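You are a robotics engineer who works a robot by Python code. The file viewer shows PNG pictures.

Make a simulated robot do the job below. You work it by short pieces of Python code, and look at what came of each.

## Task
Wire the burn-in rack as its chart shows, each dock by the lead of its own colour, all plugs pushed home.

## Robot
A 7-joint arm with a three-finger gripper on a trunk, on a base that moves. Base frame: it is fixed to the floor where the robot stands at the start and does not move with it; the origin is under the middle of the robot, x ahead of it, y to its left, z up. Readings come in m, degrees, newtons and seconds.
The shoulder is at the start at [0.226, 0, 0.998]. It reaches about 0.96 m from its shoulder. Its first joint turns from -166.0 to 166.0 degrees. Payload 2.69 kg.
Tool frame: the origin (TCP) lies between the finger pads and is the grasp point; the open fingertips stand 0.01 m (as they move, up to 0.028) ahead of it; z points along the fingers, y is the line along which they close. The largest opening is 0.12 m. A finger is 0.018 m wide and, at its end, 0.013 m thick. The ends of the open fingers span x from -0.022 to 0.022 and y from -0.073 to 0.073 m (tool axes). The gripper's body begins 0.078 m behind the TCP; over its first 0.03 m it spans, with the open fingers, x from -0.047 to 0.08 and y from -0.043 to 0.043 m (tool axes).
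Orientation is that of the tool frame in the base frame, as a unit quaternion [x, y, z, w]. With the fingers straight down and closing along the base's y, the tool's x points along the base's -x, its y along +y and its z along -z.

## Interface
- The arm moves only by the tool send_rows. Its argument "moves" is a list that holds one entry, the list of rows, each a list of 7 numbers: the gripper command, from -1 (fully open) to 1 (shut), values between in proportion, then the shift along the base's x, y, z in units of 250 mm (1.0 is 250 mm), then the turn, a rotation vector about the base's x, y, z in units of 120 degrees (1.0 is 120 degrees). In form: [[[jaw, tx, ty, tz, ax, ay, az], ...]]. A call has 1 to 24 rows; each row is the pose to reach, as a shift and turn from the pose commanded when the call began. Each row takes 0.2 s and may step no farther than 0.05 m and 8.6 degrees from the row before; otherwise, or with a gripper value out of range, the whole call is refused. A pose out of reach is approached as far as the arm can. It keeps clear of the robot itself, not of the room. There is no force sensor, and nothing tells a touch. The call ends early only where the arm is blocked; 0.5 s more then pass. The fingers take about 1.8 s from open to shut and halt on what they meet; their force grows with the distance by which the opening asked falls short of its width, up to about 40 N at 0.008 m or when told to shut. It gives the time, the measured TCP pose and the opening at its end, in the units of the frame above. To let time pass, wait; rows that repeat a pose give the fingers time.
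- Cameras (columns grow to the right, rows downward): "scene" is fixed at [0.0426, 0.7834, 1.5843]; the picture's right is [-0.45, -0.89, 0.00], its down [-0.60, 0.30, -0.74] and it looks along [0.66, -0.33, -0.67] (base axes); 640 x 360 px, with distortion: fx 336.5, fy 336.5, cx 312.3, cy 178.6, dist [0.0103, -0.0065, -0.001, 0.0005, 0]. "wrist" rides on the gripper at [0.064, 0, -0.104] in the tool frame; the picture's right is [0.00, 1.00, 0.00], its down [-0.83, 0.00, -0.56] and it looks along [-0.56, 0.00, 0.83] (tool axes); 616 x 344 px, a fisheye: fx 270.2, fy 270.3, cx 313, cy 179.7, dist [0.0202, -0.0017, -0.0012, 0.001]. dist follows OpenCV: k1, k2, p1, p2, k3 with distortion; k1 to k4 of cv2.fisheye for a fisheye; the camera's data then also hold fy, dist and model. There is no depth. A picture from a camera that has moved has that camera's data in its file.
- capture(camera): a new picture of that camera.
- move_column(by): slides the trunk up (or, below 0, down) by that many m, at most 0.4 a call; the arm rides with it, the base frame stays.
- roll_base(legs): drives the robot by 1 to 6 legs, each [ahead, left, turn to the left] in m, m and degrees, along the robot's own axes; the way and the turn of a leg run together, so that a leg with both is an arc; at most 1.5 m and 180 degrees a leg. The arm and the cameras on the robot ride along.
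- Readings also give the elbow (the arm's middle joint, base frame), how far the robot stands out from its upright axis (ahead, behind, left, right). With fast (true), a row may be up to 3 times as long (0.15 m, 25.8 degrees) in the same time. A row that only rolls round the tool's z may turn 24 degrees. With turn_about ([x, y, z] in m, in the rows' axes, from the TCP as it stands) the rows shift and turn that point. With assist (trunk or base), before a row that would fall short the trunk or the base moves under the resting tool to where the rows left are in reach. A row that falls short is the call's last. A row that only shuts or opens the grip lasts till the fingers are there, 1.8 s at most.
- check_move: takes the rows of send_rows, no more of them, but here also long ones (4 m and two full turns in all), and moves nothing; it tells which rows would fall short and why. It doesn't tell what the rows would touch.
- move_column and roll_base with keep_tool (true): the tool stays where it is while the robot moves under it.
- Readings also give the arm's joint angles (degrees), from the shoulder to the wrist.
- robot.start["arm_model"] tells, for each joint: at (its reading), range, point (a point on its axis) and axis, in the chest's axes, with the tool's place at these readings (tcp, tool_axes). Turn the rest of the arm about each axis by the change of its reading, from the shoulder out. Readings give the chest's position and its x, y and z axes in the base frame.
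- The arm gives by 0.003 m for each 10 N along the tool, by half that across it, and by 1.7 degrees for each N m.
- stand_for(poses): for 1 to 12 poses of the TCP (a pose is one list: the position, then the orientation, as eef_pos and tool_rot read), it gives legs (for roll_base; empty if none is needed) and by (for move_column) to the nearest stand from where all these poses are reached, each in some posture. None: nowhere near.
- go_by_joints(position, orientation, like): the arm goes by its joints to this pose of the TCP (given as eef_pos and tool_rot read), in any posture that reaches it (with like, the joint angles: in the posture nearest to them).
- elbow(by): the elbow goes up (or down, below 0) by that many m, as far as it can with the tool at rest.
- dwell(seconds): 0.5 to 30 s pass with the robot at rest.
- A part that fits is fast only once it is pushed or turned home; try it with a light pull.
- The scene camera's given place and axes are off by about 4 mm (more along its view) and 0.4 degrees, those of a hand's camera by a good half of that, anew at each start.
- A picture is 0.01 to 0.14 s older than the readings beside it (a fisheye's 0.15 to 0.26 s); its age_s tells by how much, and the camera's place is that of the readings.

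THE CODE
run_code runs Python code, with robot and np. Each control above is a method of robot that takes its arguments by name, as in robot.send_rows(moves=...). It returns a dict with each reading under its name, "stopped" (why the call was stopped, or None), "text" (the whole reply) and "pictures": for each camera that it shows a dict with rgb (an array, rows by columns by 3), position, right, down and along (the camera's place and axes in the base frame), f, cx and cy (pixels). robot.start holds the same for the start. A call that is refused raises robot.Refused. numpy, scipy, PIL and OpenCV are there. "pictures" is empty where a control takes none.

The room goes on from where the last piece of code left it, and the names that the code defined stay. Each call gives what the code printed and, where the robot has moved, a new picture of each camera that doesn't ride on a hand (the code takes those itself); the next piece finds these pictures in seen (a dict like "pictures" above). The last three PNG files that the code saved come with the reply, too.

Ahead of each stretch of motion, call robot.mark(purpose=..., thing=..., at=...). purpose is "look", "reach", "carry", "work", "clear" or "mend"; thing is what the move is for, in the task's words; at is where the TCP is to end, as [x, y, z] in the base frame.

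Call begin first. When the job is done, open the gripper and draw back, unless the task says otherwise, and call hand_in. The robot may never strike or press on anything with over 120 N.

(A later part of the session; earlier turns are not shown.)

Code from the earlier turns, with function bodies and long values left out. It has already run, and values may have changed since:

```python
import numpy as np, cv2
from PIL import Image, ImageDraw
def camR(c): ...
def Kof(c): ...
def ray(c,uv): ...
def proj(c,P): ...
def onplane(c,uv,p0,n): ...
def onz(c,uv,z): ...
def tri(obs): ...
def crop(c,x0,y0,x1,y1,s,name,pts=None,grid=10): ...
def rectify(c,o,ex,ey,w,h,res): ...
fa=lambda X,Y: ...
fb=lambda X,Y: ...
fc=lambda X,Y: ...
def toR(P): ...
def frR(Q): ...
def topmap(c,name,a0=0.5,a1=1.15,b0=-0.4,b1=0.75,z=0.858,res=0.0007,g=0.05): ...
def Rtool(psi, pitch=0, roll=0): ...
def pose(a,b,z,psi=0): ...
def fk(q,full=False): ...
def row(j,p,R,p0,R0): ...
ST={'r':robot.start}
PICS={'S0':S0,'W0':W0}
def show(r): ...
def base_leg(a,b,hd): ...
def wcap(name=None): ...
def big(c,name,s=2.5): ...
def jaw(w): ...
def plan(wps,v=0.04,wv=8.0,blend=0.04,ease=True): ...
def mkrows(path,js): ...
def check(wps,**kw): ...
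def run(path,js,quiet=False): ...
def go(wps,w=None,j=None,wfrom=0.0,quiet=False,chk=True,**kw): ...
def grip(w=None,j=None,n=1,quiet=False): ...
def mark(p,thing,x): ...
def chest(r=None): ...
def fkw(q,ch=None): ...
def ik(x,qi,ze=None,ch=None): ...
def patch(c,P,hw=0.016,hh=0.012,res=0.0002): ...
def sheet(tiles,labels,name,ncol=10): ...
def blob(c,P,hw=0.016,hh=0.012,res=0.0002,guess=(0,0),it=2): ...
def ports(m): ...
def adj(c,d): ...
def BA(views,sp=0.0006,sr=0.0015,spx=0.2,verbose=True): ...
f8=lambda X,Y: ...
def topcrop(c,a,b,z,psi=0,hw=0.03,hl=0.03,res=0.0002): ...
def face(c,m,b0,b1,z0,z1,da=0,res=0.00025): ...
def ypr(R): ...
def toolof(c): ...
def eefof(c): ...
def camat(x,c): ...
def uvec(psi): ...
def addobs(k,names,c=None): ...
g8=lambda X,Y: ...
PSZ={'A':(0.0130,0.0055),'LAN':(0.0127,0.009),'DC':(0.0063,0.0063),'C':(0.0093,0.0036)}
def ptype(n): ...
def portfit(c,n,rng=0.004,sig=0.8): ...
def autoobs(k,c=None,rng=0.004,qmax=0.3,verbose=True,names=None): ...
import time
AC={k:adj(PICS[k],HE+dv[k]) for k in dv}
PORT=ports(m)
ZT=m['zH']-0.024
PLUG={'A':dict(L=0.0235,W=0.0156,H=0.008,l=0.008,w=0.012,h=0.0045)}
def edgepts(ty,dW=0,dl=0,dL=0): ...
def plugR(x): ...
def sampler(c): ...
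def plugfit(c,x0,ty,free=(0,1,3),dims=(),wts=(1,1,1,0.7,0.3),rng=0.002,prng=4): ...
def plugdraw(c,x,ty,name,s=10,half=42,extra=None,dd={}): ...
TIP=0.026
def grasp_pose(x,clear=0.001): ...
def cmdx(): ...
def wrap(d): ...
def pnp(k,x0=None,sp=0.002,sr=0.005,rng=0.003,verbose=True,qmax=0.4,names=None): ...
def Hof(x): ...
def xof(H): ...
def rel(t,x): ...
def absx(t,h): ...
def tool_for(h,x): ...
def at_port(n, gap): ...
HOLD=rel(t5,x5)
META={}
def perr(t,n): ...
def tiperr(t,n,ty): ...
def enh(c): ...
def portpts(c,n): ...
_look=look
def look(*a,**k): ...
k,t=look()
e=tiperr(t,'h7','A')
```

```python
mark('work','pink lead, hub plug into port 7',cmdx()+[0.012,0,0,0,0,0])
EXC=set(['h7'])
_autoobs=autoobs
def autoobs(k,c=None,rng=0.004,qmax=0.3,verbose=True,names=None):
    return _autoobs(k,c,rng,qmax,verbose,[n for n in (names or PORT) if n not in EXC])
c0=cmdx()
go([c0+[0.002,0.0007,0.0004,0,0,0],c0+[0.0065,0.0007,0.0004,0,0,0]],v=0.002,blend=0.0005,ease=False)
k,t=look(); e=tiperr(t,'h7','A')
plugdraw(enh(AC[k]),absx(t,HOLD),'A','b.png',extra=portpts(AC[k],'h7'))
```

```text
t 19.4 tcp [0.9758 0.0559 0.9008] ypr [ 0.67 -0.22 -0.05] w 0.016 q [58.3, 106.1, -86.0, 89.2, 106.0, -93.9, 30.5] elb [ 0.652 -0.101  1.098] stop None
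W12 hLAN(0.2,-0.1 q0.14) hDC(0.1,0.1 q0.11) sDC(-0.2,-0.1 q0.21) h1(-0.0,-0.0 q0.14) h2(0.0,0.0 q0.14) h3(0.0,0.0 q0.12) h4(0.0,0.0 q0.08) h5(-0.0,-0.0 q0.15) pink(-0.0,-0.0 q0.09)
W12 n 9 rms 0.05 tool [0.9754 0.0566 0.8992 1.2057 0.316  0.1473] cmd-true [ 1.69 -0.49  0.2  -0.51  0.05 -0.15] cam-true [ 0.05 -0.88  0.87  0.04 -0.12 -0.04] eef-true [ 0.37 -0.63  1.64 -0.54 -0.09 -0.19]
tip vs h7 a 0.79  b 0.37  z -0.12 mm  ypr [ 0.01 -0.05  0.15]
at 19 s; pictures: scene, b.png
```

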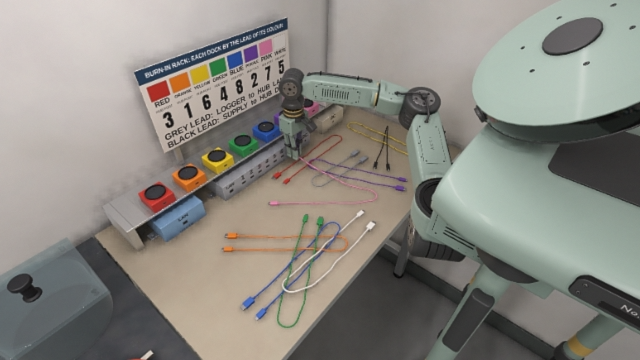

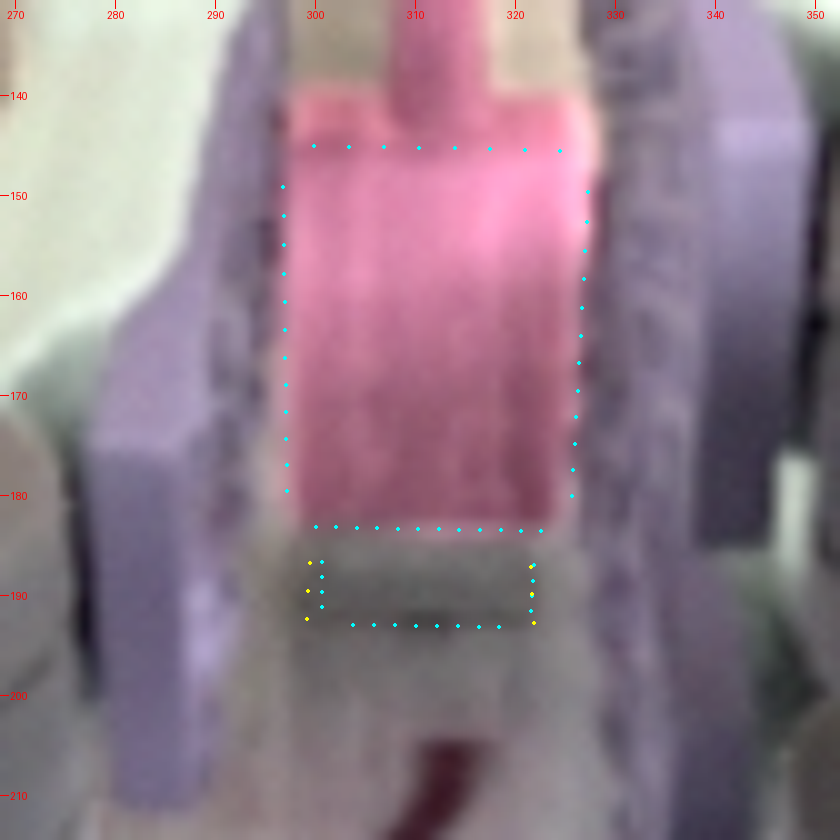

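```python
go([cmdx()+[0.004,0,0,0,0,0]],v=0.002,ease=False)
k,t=look(); e=tiperr(t,'h7','A')
plugdraw(enh(AC[k]),absx(t,HOLD),'A','b.png',extra=portpts(AC[k],'h7'))
```

```text
t 20.3 tcp [0.9782 0.0562 0.9002] ypr [ 0.78 -0.11 -0.02] w 0.016 q [57.8, 106.0, -86.1, 88.4, 105.9, -94.2, 30.4] elb [ 0.653 -0.104  1.099] stop None
W13 hLAN(0.1,-0.1 q0.14) hDC(0.0,0.2 q0.10) sDC(-0.2,-0.2 q0.22) h1(-0.0,-0.0 q0.14) h2(-0.0,0.0 q0.13) h3(-0.0,0.0 q0.12) h4(-0.1,0.0 q0.09) h5(0.1,-0.1 q0.10) pink(0.0,0.0 q0.09)
W13 n 9 rms 0.06 tool [0.9771 0.0564 0.8992 1.1784 0.2134 0.1353] cmd-true [ 4.   -0.32  0.13 -0.48  0.15 -0.14] cam-true [ 1.06 -1.64  1.3  -0.18 -0.19 -0.21] eef-true [ 1.08 -0.19  0.98 -0.4  -0.1  -0.16]
tip vs h7 a 2.44  b 0.18  z -0.11 mm  ypr [-0.02 -0.16  0.14]
at 20 s; pictures: scene, b.png
```

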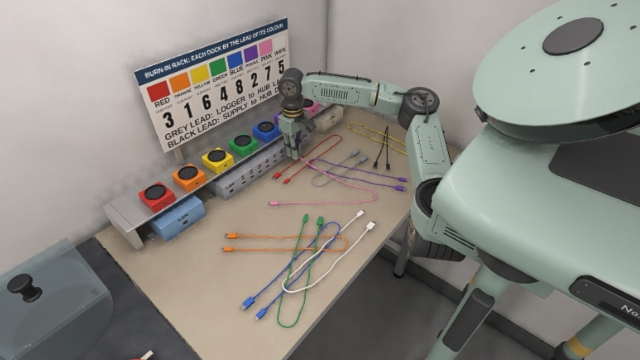

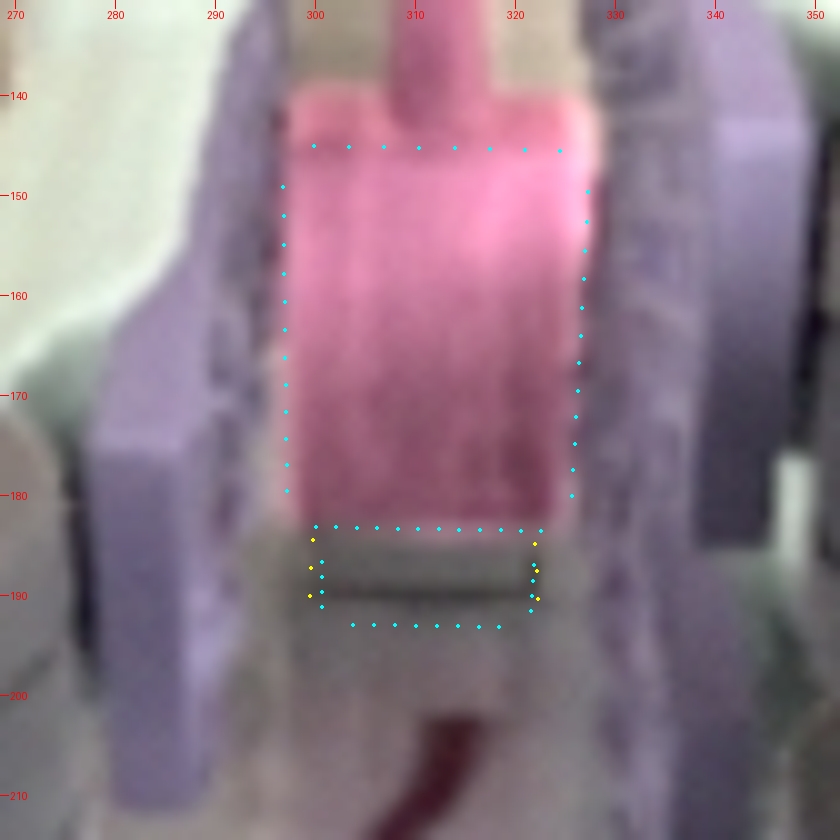

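```python
go([cmdx()+[0.005,0,0,0,0,0]],v=0.002,ease=False)
k,t=look(); e=tiperr(t,'h7','A')
plugdraw(enh(AC[k]),absx(t,HOLD),'A','b.png',extra=portpts(AC[k],'h7'))
```

```text
t 21.3 tcp [0.9818 0.0561 0.9006] ypr [ 0.56  0.25 -0.06] w 0.016 q [57.0, 106.8, -87.1, 87.2, 106.6, -93.9, 29.9] elb [ 0.659 -0.098  1.103] stop None
W14 hLAN(0.1,-0.1 q0.14) hDC(0.0,0.1 q0.10) sDC(-0.3,-0.3 q0.24) h1(-0.1,0.1 q0.16) h2(-0.1,0.0 q0.12) h3(-0.0,0.0 q0.12) h4(0.1,0.0 q0.09) h5(0.0,-0.1 q0.09) pink(0.0,-0.0 q0.10)
W14 n 9 rms 0.06 tool [ 0.9814  0.057   0.8995  1.0417  0.0047 -0.0343] cmd-true [ 4.71 -0.91 -0.12 -0.34  0.36  0.03] cam-true [ 0.9  -1.71  0.49 -0.16 -0.13 -0.02] eef-true [ 0.43 -0.93  1.13 -0.48 -0.25 -0.03]
tip vs h7 a 6.65  b 0.63  z 0.04 mm  ypr [-0.16 -0.36 -0.03]
at 21 s; pictures: scene, b.png
```

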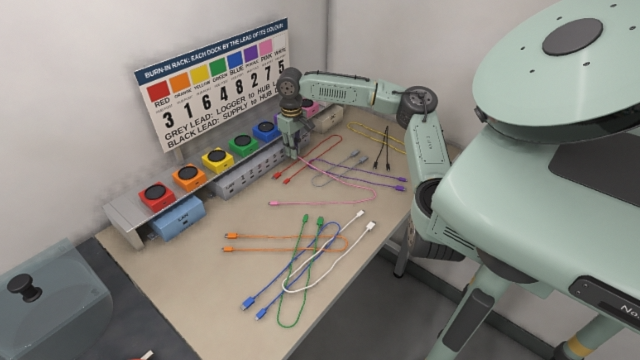

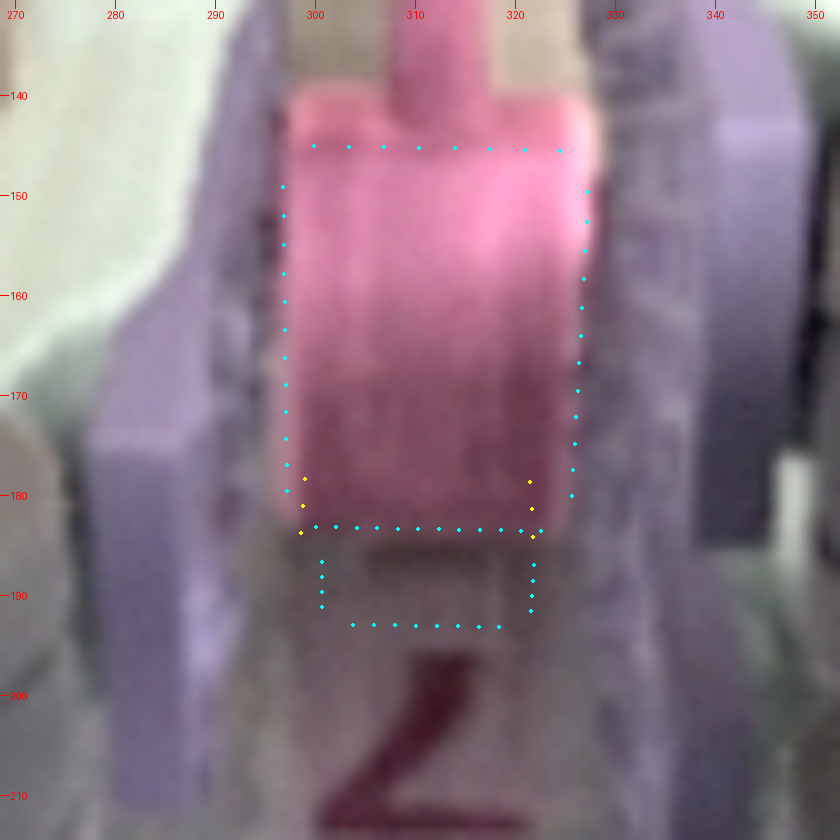

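```python
go([cmdx()+[0.0035,0,0,0,0,0]],v=0.002,ease=False)
k,t=look(); e=tiperr(t,'h7','A')
plugdraw(enh(AC[k]),absx(t,HOLD),'A','b.png',extra=portpts(AC[k],'h7')); big(PICS[k],'a.png'); print(ST['r']['text'])
```

```text
t 21.8 tcp [0.9823 0.0559 0.9009] ypr [ 0.89  0.83 -0.06] w 0.016 q [56.5, 106.6, -87.2, 86.2, 106.9, -94.5, 29.3] elb [ 0.663 -0.099  1.104] stop None
W15 hLAN(0.3,-0.1 q0.15) hDC(0.0,0.1 q0.11) sDC(-0.2,-0.2 q0.22) h1(-0.0,0.0 q0.14) h2(0.0,-0.0 q0.14) h3(0.1,0.0 q0.13) h4(0.0,-0.1 q0.08) h5(0.0,-0.0 q0.09) pink(0.0,0.0 q0.10)
W15 n 9 rms 0.06 tool [ 0.9821  0.0569  0.8997  1.158  -0.3711  0.0454] cmd-true [ 7.49 -0.82 -0.33 -0.46  0.74 -0.05] cam-true [ 0.43 -0.48  2.07  0.08 -0.31 -0.04] eef-true [ 0.17 -1.04  1.22 -0.26 -0.46 -0.1 ]
tip vs h7 a 7.22  b 0.63  z 0.06 mm  ypr [-0.04 -0.74  0.04]
time: 21.8
eef_pos: [0.8806, 0.4388, 0.9009]
tool_rot: [-0.209, 0.978, -0.002, -0.007]
gripper_width: 0.016
joint angles: [56.5, 106.6, -87.2, 86.2, 106.9, -94.5, 29.3]
elbow: [0.6479, 0.1708, 1.1038]
joints allow a turn about the tool's z of: [150.0, -200.0]
trunk travel left (down, up): [-0.575, 0.038]
robot x, y, heading: [0.1266, 0.2461, 22.5]
stands out: [0.82, 0.306, 0.306, 0.34]
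chest position: [0.2451, 0.2954, 0.9977]
chest axes: [[0.9224, 0.3861, 0.0015], [-0.3861, 0.9224, 0.0], [-0.0014, -0.0006, 1.0]]
at 22 s; pictures: scene, b.png, a.png
```

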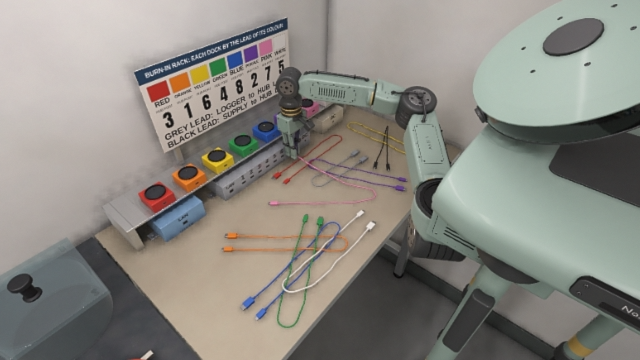

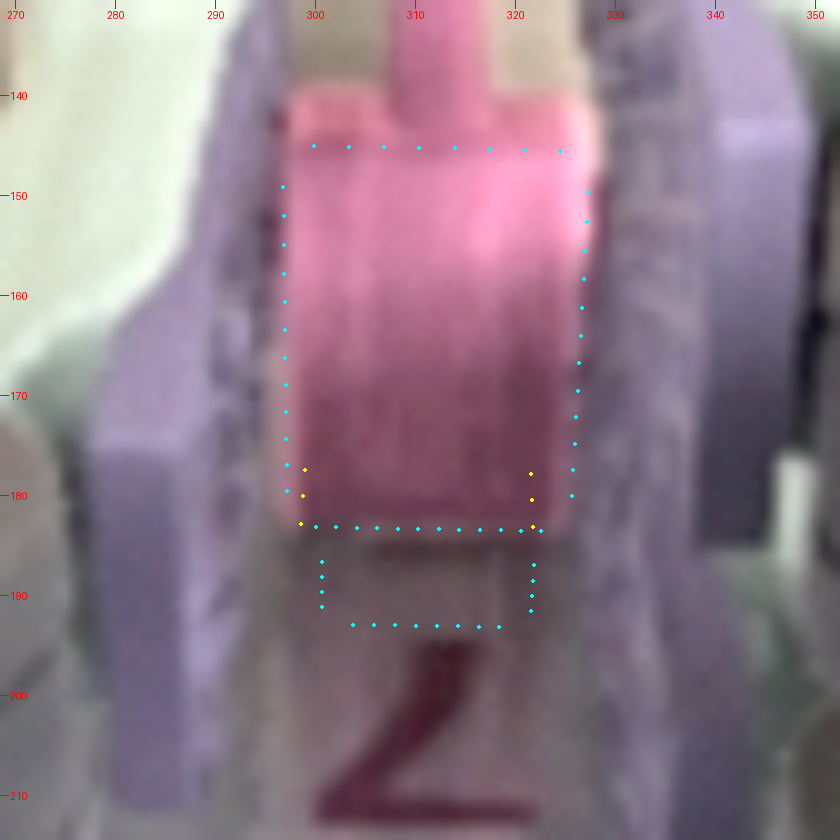

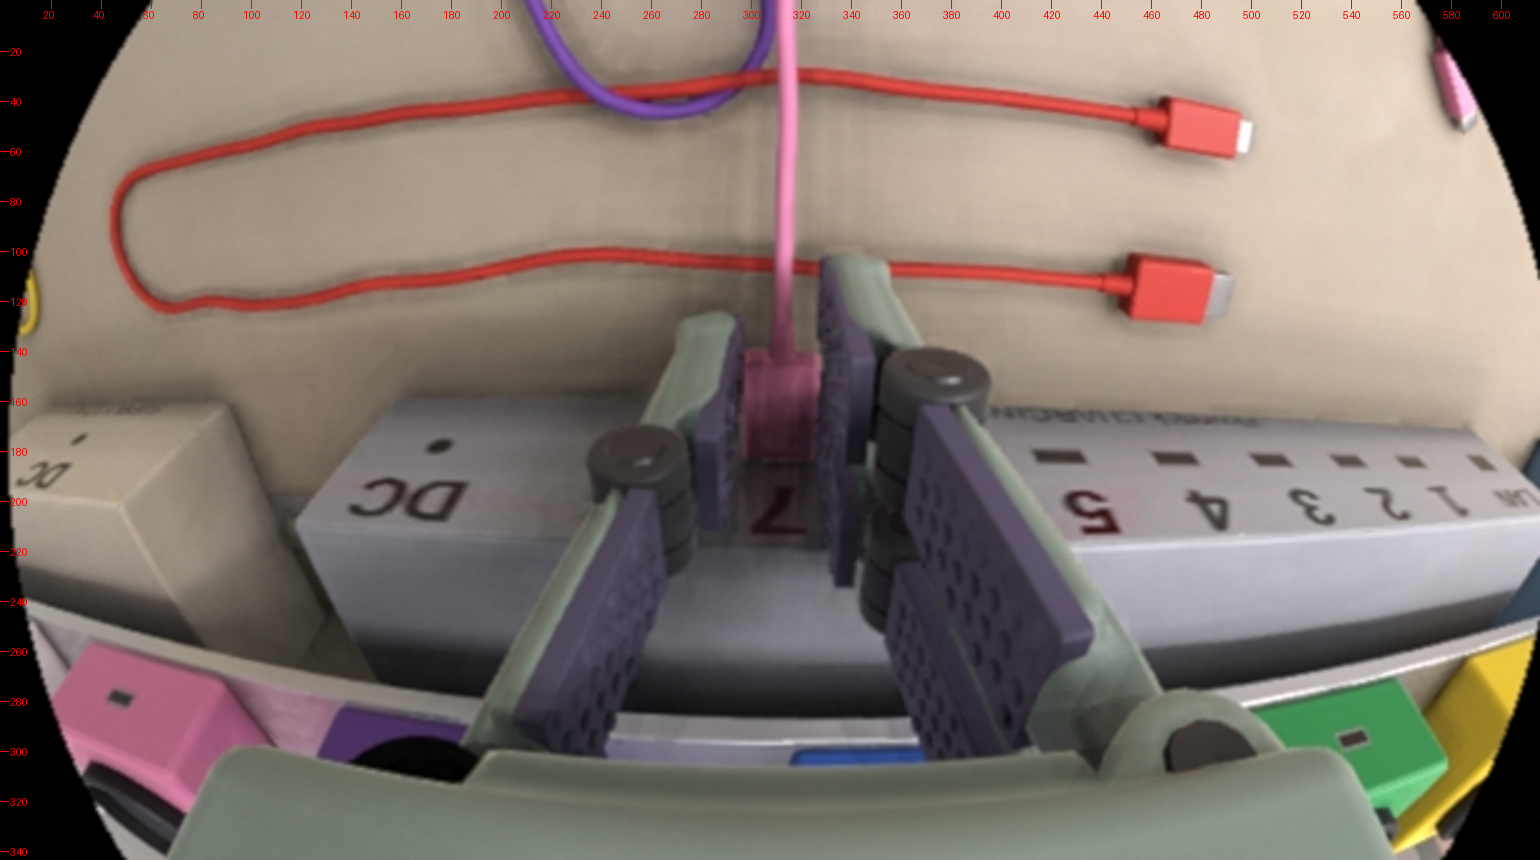

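```python
c0=cmdx()
go([c0+[-0.0103,0.0005,0,0,0,0]],v=0.004,ease=False)
k,t=look(); e=tiperr(t,'h7','A')
plugdraw(enh(AC[k]),absx(t,HOLD),'A','b.png',extra=portpts(AC[k],'h7')); print(ST['r']['chest axes'])
```

```text
t 22.7 tcp [0.9814 0.0558 0.9001] ypr [ 0.89 -0.86  0.17] w 0.016 q [58.0, 106.5, -86.4, 88.5, 106.1, -93.1, 30.2] elb [ 0.657 -0.102  1.102] stop None
W16 hLAN(0.1,-0.1 q0.14) hDC(0.1,0.1 q0.11) sDC(-0.1,-0.2 q0.23) h1(-0.1,0.0 q0.16) h2(0.0,0.0 q0.14) h3(-0.0,0.0 q0.12) h4(-0.0,-0.0 q0.09) h5(0.0,-0.0 q0.09) pink(-0.0,0.0 q0.10)
W16 n 9 rms 0.06 tool [0.9817 0.0568 0.8993 1.2406 0.5627 0.1086] cmd-true [-2.42 -0.22  0.06 -0.54 -0.2  -0.11] cam-true [ 0.23 -0.84  0.64 -0.16  0.35 -0.03] eef-true [-0.34 -0.98  0.81 -0.35  0.29  0.06]
tip vs h7 a 7.21  b 0.60  z 0.14 mm  ypr [0.04 0.19 0.12]
[[0.9224, 0.3863, -0.0003], [-0.3863, 0.9224, 0.0], [0.0003, 0.0001, 1.0]]
at 23 s; pictures: scene, b.png
```

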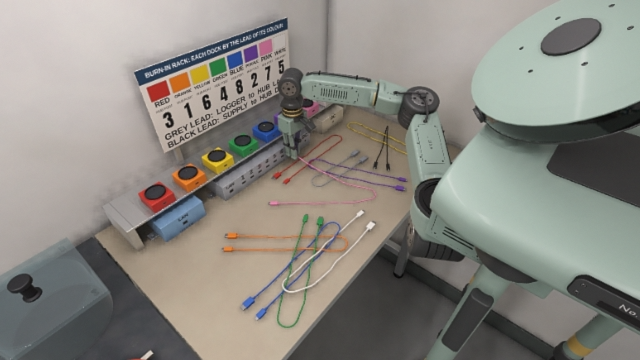

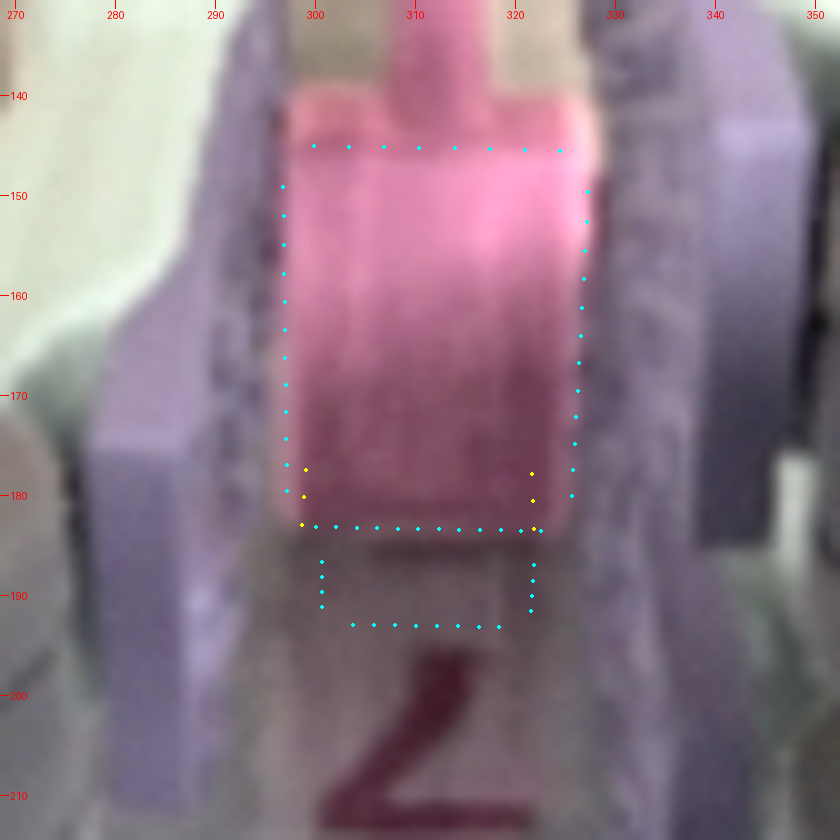

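```python
def gridcrop(c,a,b,z,psi=0,hw=0.04,hl=0.04,res=0.0002,step=0.01):
    im=Image.fromarray(topcrop(c,a,b,z,psi,hw,hl,res)); d=ImageDraw.Draw(im)
    for i in np.arange(-int(hw/step),int(hw/step)+1):
        for j in np.arange(-int(hl/step),int(hl/step)+1):
            X=(hw+i*step)/res;Y=(hl+j*step)/res; r=2 if i==0 and j==0 else 1; d.ellipse([X-r,Y-r,X+r,Y+r],fill=(255,0,0) if r==2 else (0,200,255))
    return np.array(im)
sheet([gridcrop(AC[k],0.815,-0.10,ZT+0.011,0,0.05,0.05) for k in ['W0','W1','W2']],['0','1','2'],'a.png',3)
S=robot.capture(camera='scene')['pictures']['scene']; topmap(S,'b.png',z=0.855)
```

```text
at 23 s; pictures: a.png, b.png
```

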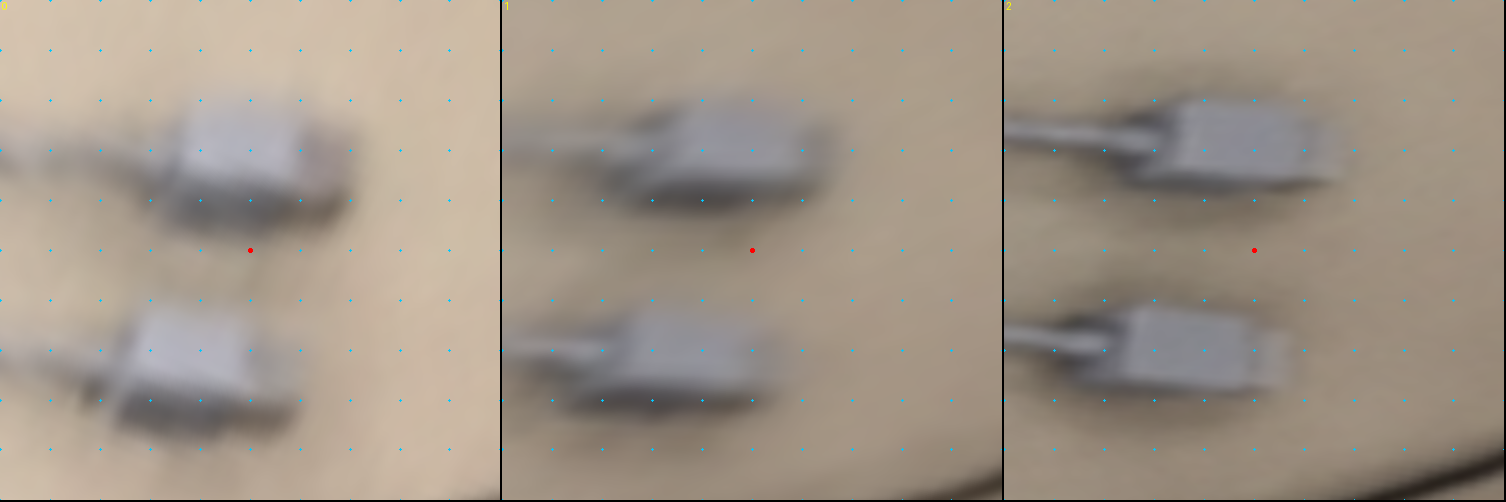

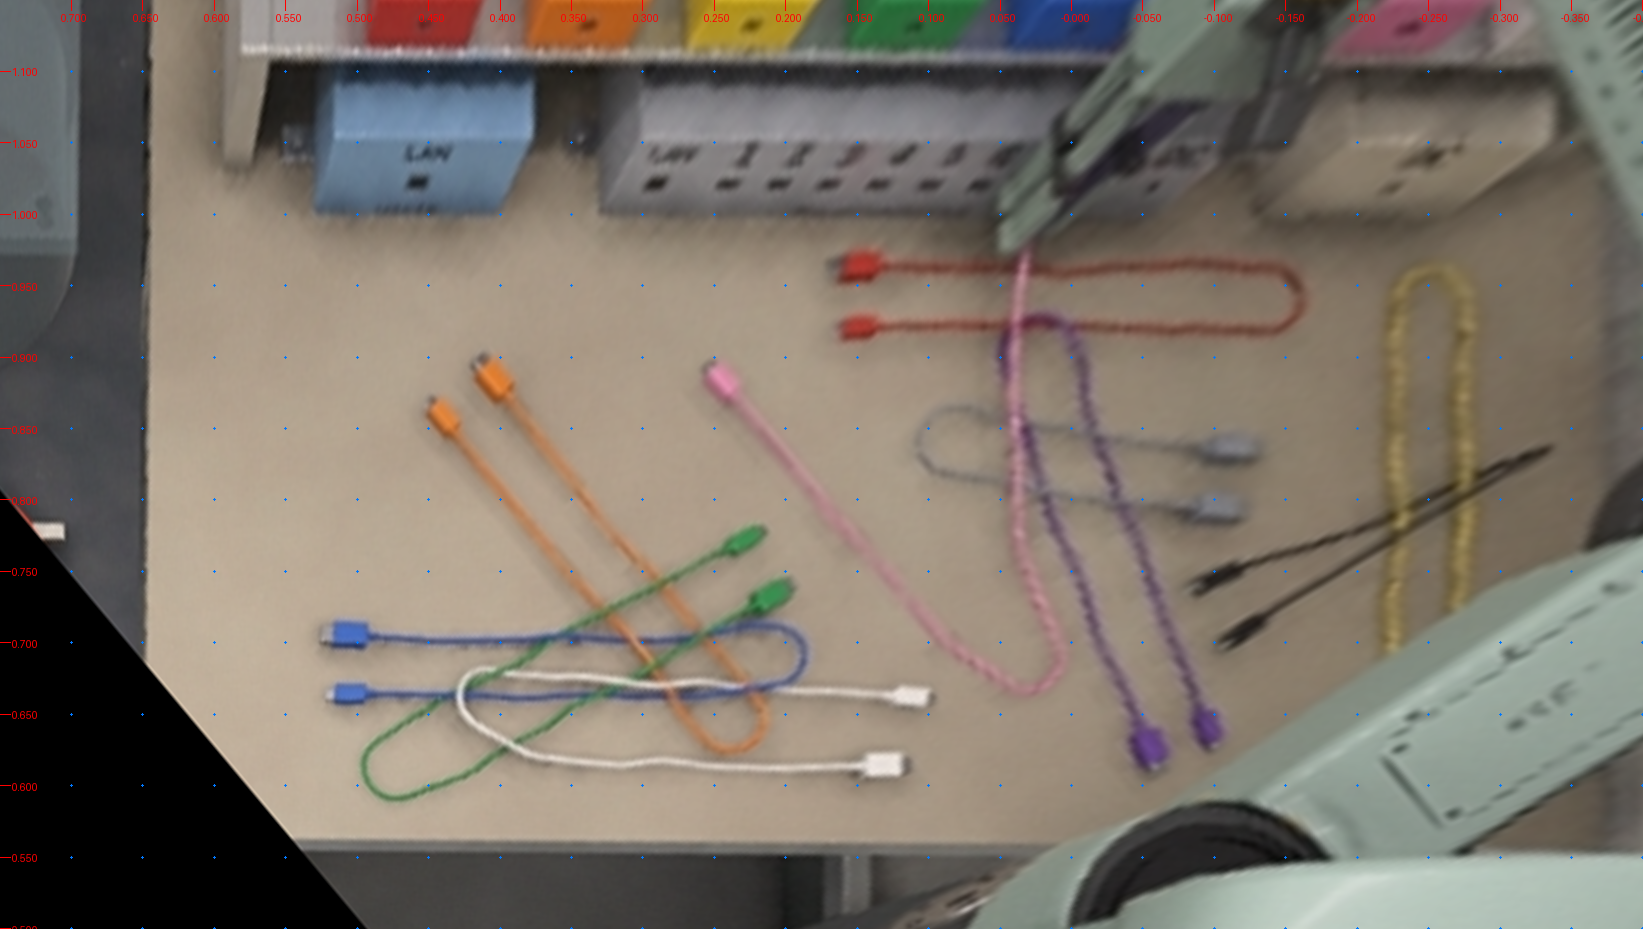

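```python
c0=cmdx()
mark('clear','pink lead, hub plug',c0+[-0.004,0,0.03,0,0,0])
grip(w=0.030,quiet=True)
H1=np.array([0.837,-0.089,ZT+TIP+0.03,-93,0,0])
mark('reach','grey lead, first plug',H1-[0,0,0.029,0,0,0])
go([c0+[-0.003,0,0.035,0,0,0],(0.92,0.02,0.945,-20,0,0),H1+[0,0,0.025,0,0,0],H1],w=0.031,blend=0.03)
EXC={'h7'}
k,t=look(); big(PICS[k],'a.png'); crop(enh(PICS[k]),265,105,360,200,10,'b.png')
```

```text
t 26.8 tcp [ 0.8354 -0.0906  0.9089] ypr [-92.96  -0.03   0.16] w 0.0303 q [88.8, 108.1, -82.3, 105.1, 109.4, -92.2, 110.4] elb [ 0.484 -0.169  1.117] stop None
W17 hDC(-0.0,0.0 q0.11) sDC(0.0,-0.1 q0.11) white(0.1,0.1 q0.07)
W17 n 3 rms 0.07 tool [  0.8342  -0.0907   0.9085 -92.8258   0.2257   0.3027] cmd-true [ 2.81  1.71 -0.2  -0.17 -0.23 -0.3 ] cam-true [ 1.51  1.91 -2.42  0.13 -0.16 -0.03] eef-true [ 1.22  0.14  0.41 -0.14 -0.2  -0.14]
at 27 s; pictures: scene, a.png, b.png
```

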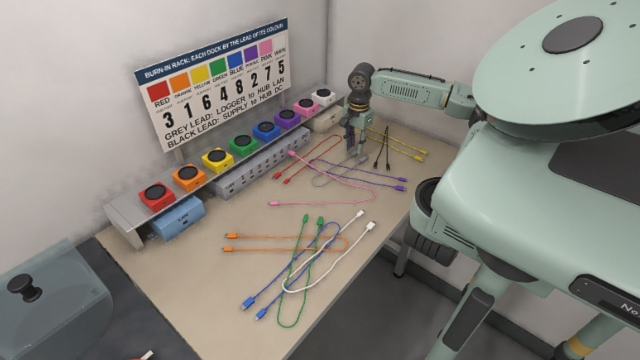

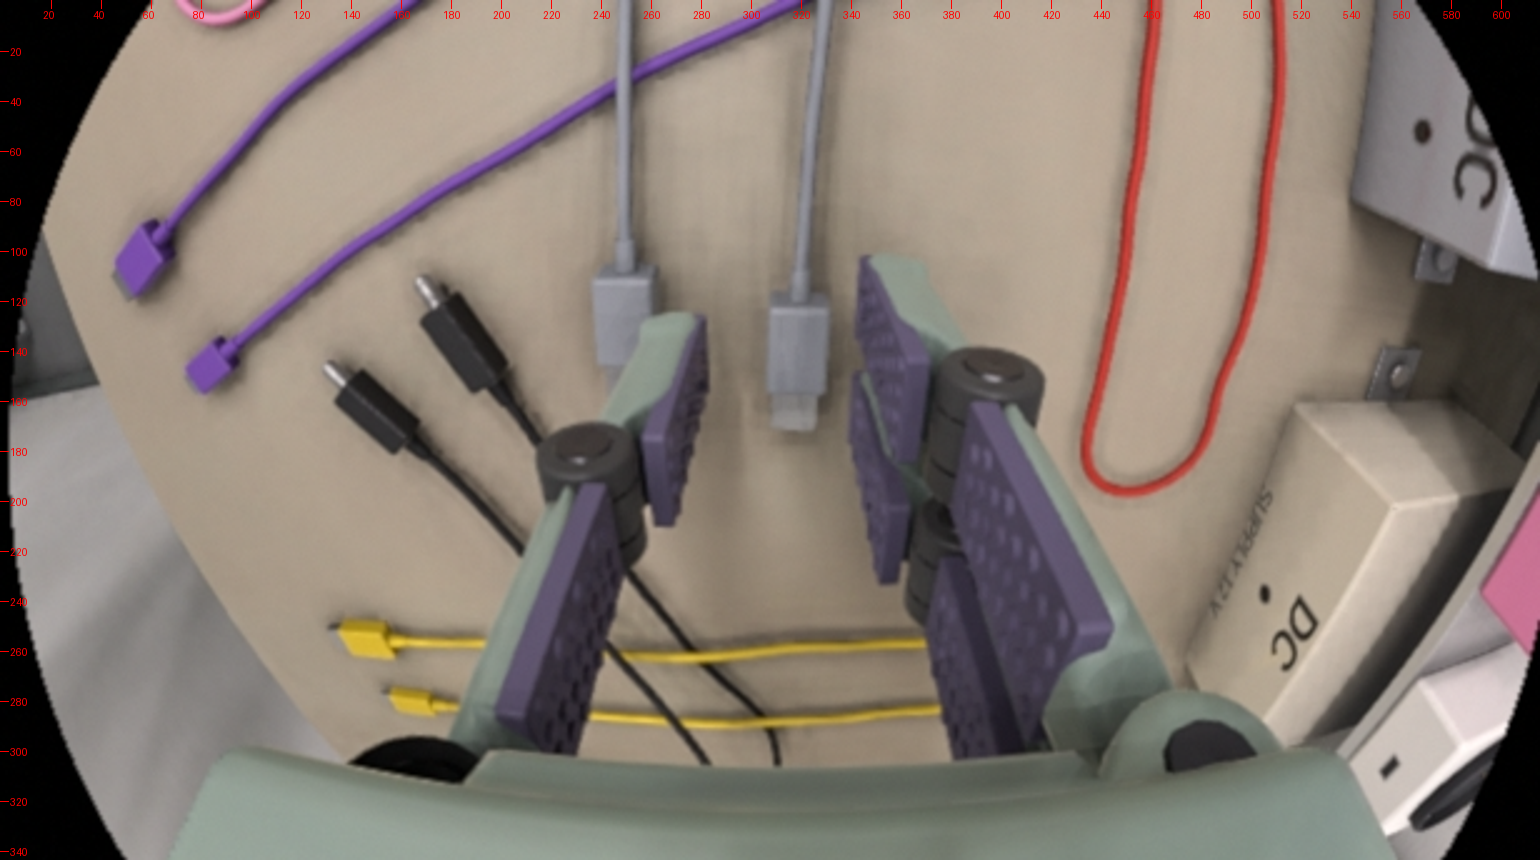

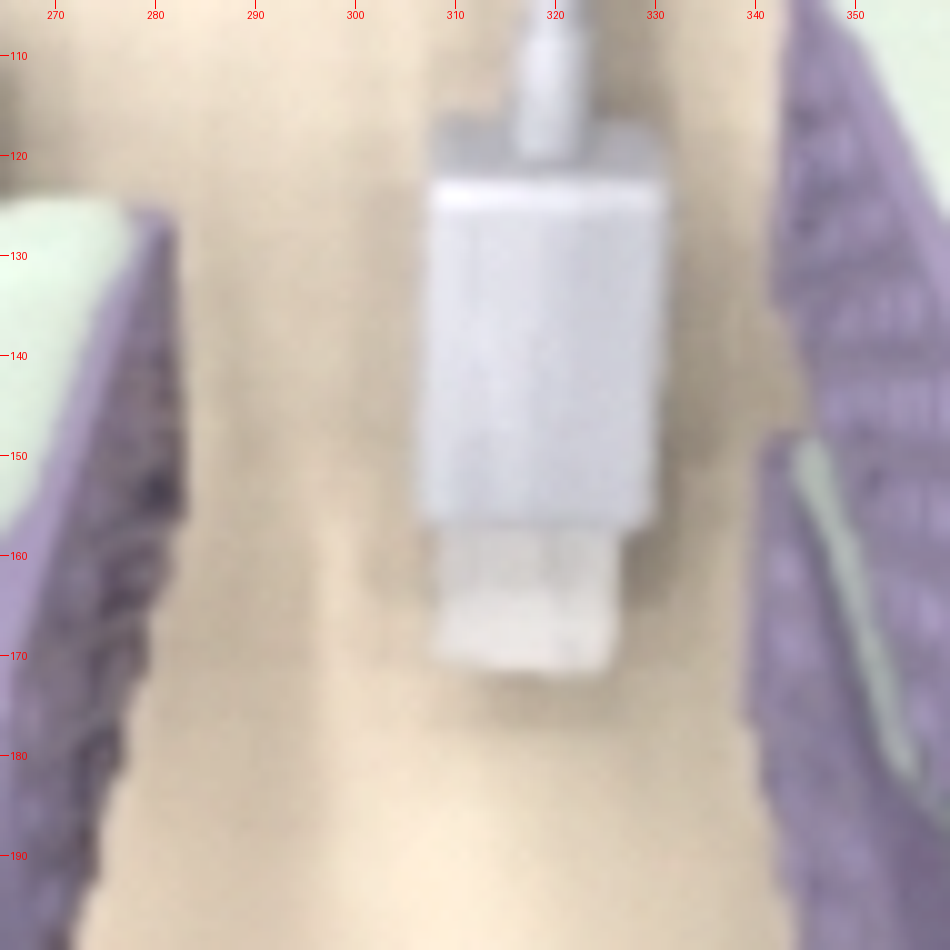

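```python
c=AC[k]
def height_from_rear(c,uv_top,uv_bot):
    B=onz(c,uv_bot,ZT)[0]; d=ray(c,uv_top)[0]; o=np.array(c['position'])
    s=np.linalg.norm((B-o)[:2])/np.linalg.norm(d[:2]); return (o+d*s)[2]-ZT
print('H grey',height_from_rear(c,(319,122.3),(319,116.6)),'H A',height_from_rear(AC['W4'],(312,134.3),(312,130.3)))
PLUG['LAN']=dict(L=0.025,W=0.015,H=0.013,l=0.011,w=0.0117,h=0.008)
F=toR(onz(c,(318,156.7),ZT+0.013)[0])
for Hh in (0.011,0.013):
    PLUG['LAN']['H']=Hh; F=toR(onz(c,(318,156.7),ZT+Hh)[0])
    x,dd=plugfit(c,[F[0],F[1],ZT+Hh/2,-95,0,0],'LAN',dims=('dW','dl','dL'),rng=0.001); print(x,dd)
plugdraw(c,x,'LAN','a.png',dd=dd)
e1,e2=uvec(x[3])
def boxpts(x,g):
    P=[]
    for (x0,x1,w,h) in [(-g['L'],0,g['W'],g['H']),(0,g['l'],g['w'],g['h'])]:
        for xx in(x0,x1):
            for s in(-1,1):
                for z in(-1,1): P.append([xx,s*w/2,z*h/2])
    return frR(np.array(P)@plugR(x).T+x[:3])
tl=[]
for kk in ['W0','W2']:
    uv=proj(AC[kk],boxpts(x,PLUG['LAN'])); u,v=uv.mean(0).astype(int)
    tl.append(np.array(crop(AC[kk],u-20,v-20,u+20,v+20,16,'tmp.bmp',pts=uv)))
sheet(tl,['',''],'b.png',2)
```

```text
H grey 0.009636260909510974 H A 0.006065198246948289
[  0.83657489  -0.10984165   0.8577942  -94.30142787   0.           0.        ] {'dW': np.float64(-0.00034463707892741627), 'dl': np.float64(0.0003311364602210787), 'dL': np.float64(-0.0012604548175104695)}
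[  0.83662723  -0.10782964   0.8587942  -94.3480631    0.           0.        ] {'dW': np.float64(-0.0005623886639738547), 'dl': np.float64(0.0017198466846015156), 'dL': np.float64(-0.0024805225032941483)}
at 27 s; pictures: a.png, b.png
```

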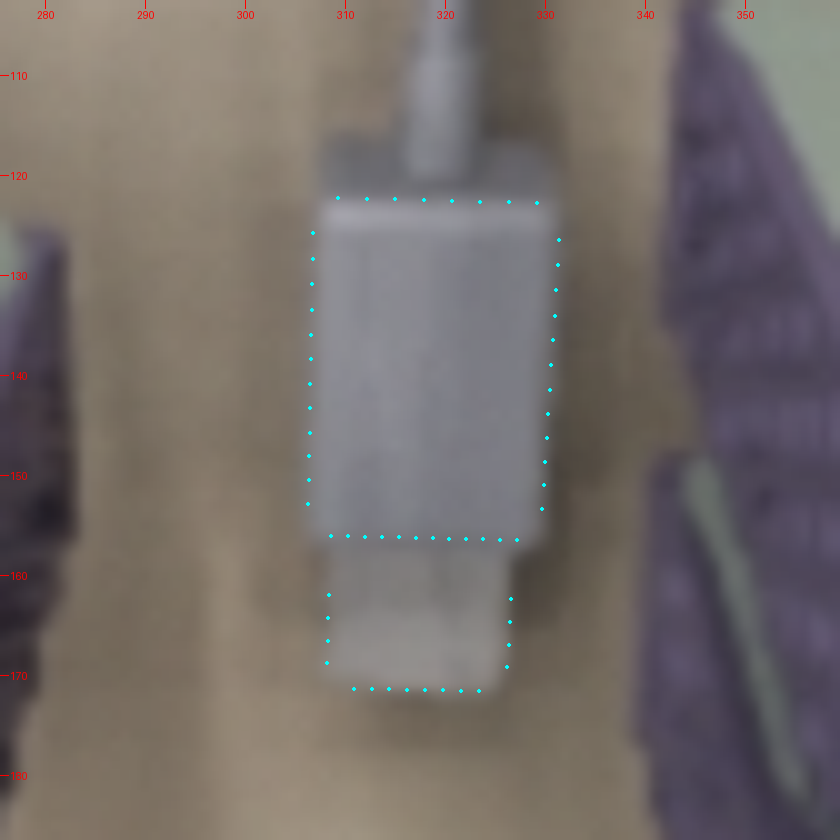

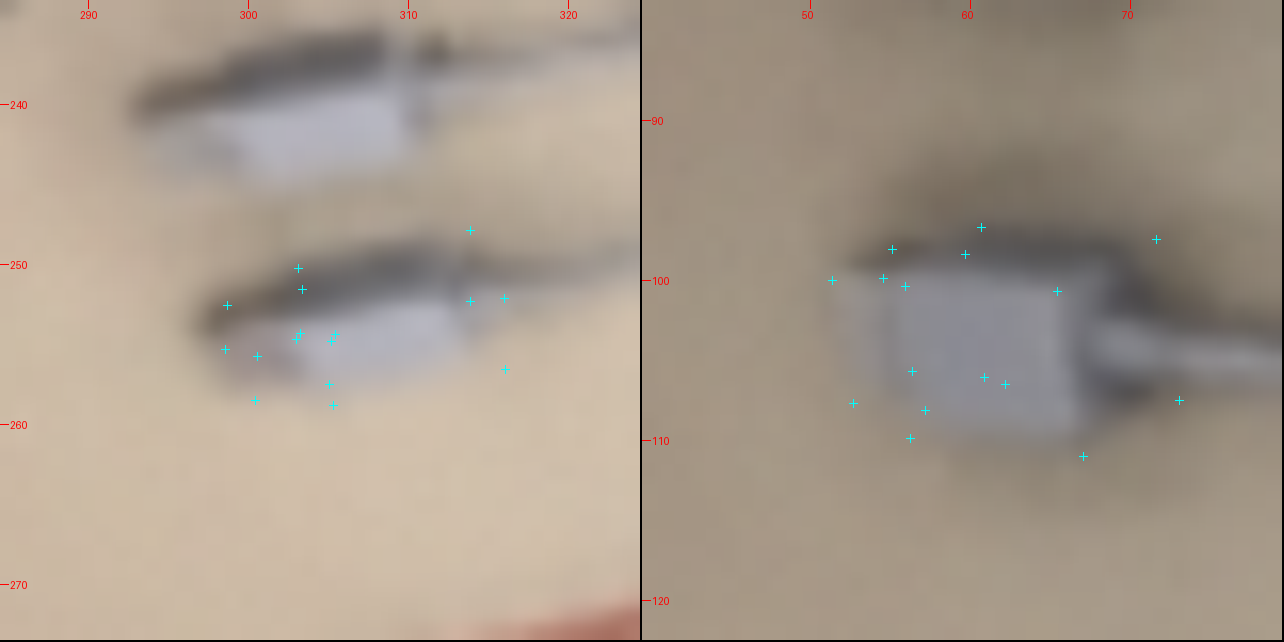

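```python
PLUG['LAN']=dict(L=0.0235,W=0.0147,H=0.0115,l=0.0115,w=0.0117,h=0.008)
def find(k,ty,x0,name='b.png',**kw):
    x0=np.array(x0,float); x,_=plugfit(AC[k],[x0[0],x0[1],ZT+PLUG[ty]['H']/2,x0[2],0,0],ty,**kw)
    h=rel(toolof(AC[k]),x); print('plug',x.round(4),'in hand mm',(h[:3]*1e3).round(2),h[3:].round(2))
    if name: plugdraw(enh(AC[k]),x,ty,name)
    return x
def descend(x,t,clear=0.001,**kw):
    G=grasp_pose(x,clear); d=wrap(G-t); d[4:]=0
    c0=cmdx(); mid=c0+d; mid[2]=c0[2]+d[2]*0.45
    return go([mid,c0+d],v=0.012,blend=0.006,**kw)
XF=-0.0225
F=toR(onz(c,(318,156.7),ZT+0.0115)[0])
x=find(k,'LAN',[F[0],F[1],-94.3],rng=0)
descend(x,t)
k,t=look(); x2=find(k,'LAN',[x[0],x[1],x[3]],rng=0.001,prng=0)
```

```text
plug [  0.8366  -0.1095   0.858  -94.3173   0.       0.    ] in hand mm [ 18.44   3.06 -50.54] [-1.49 -0.22 -0.31]
t 27.8 tcp [ 0.8434 -0.0865  0.8787] ypr [-94.43   0.11   0.35] w 0.0303 q [87.7, 106.9, -85.4, 105.8, 107.5, -89.5, 112.7] elb [ 0.489 -0.169  1.105] stop None
W18 sDC(0.0,0.0 q0.09) white(-0.0,-0.0 q0.07)
W18 n 2 rms 0.01 tool [  0.8413  -0.088    0.8811 -94.2825   0.1921   0.2941] cmd-true [ 0.31  2.61 -1.97 -0.21 -0.19 -0.29] cam-true [ 0.87  0.92 -2.    0.13 -0.22 -0.11] eef-true [ 2.09  1.52 -2.37 -0.14 -0.3   0.05]
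plug [  0.8371  -0.1093   0.858  -95.0345   0.       0.    ] in hand mm [ 21.48  -2.7  -23.09] [-0.75 -0.19 -0.3 ]
at 28 s; pictures: scene, b.png
```

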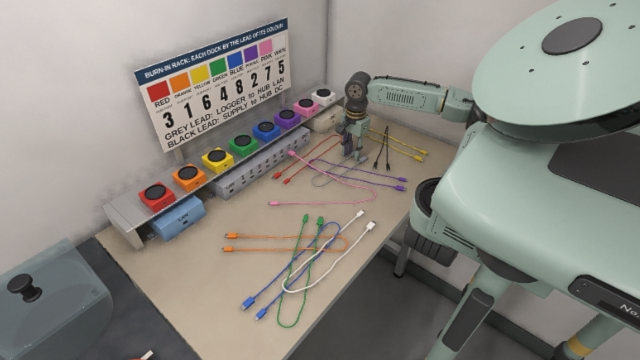

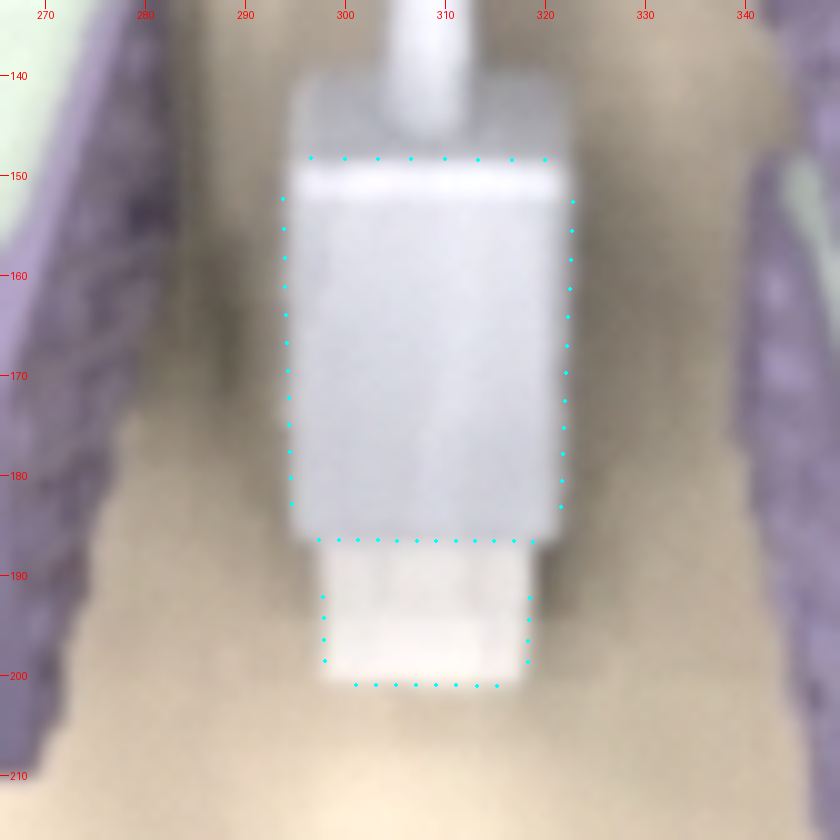

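```python
for kk,xx in (('W17',x),('W18',x2)):
    print(plugfit(AC[kk],xx,'LAN',dims=('dW','dl','dL'),rng=0), plugfit(AC[kk],xx,'LAN',free=(0,1,2,3),rng=0)[0])
big(PICS[k],'a.png')
print(height_from_rear(AC[k],(308,148.3),(308,139.6)))
for kk,v in META.items(): print(kk,v['n'],[( (v[s]-v['t'])[:3]*1e3).round(1) for s in('cmd','cam','eef')])
```

```text
(array([  0.83663288,  -0.10864174,   0.8580442 , -94.35172913,   0.        ,   0.        ]), {'dW': np.float64(-0.0001145591127451121), 'dl': np.float64(0.0008794603878605581), 'dL': np.float64(-0.0007671749463335863)}) [  0.83658657  -0.10929222   0.85843737 -94.38396948   0.           0.        ]
(array([  0.83704831,  -0.10939478,   0.8580442 , -95.31078652,   0.        ,   0.        ]), {'dW': np.float64(-0.00020174088377996767), 'dl': np.float64(-0.00040582888104034393), 'dL': np.float64(-3.081439625677197e-06)}) [  0.8370756   -0.10971863   0.85740511 -95.01043997   0.           0.        ]
0.010297615243155867
W7 9 [array([-3.8,  1.9,  0.4]), array([ 0.6,  1.8, -0.1]), array([0.2, 1. , 0.8])]
W8 8 [array([-2.3, -1.2, -0.4]), array([-0.5, -1.8,  0.8]), array([ 0.1, -1.8,  1. ])]
W9 8 [array([-1.9, -0.8, -0.2]), array([-0.1, -1.4,  1. ]), array([ 0.5, -1.4,  1.1])]
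W10 8 [array([-1.9, -0.8, -0.3]), array([-0.1, -1.4,  1. ]), array([ 0.5, -1.4,  1.1])]
W11 10 [array([-1. ,  0. ,  0.3]), array([ 1.2, -2.1,  1.3]), array([ 0.2, -1.4,  2.2])]
W12 9 [array([ 1.7, -0.5,  0.2]), array([ 0. , -0.9,  0.9]), array([ 0.4, -0.6,  1.6])]
W13 9 [array([ 4. , -0.3,  0.1]), array([ 1.1, -1.6,  1.3]), array([ 1.1, -0.2,  1. ])]
W14 9 [array([ 4.7, -0.9, -0.1]), array([ 0.9, -1.7,  0.5]), array([ 0.4, -0.9,  1.1])]
W15 9 [array([ 7.5, -0.8, -0.3]), array([ 0.4, -0.5,  2.1]), array([ 0.2, -1. ,  1.2])]
W16 9 [array([-2.4, -0.2,  0.1]), array([ 0.2, -0.8,  0.6]), array([-0.3, -1. ,  0.8])]
W17 3 [array([ 2.8,  1.7, -0.2]), array([ 1.5,  1.9, -2.4]), array([1.2, 0.1, 0.4])]
W18 2 [array([ 0.3,  2.6, -2. ]), array([ 0.9,  0.9, -2. ]), array([ 2.1,  1.5, -2.4])]
at 28 s; pictures: a.png
```

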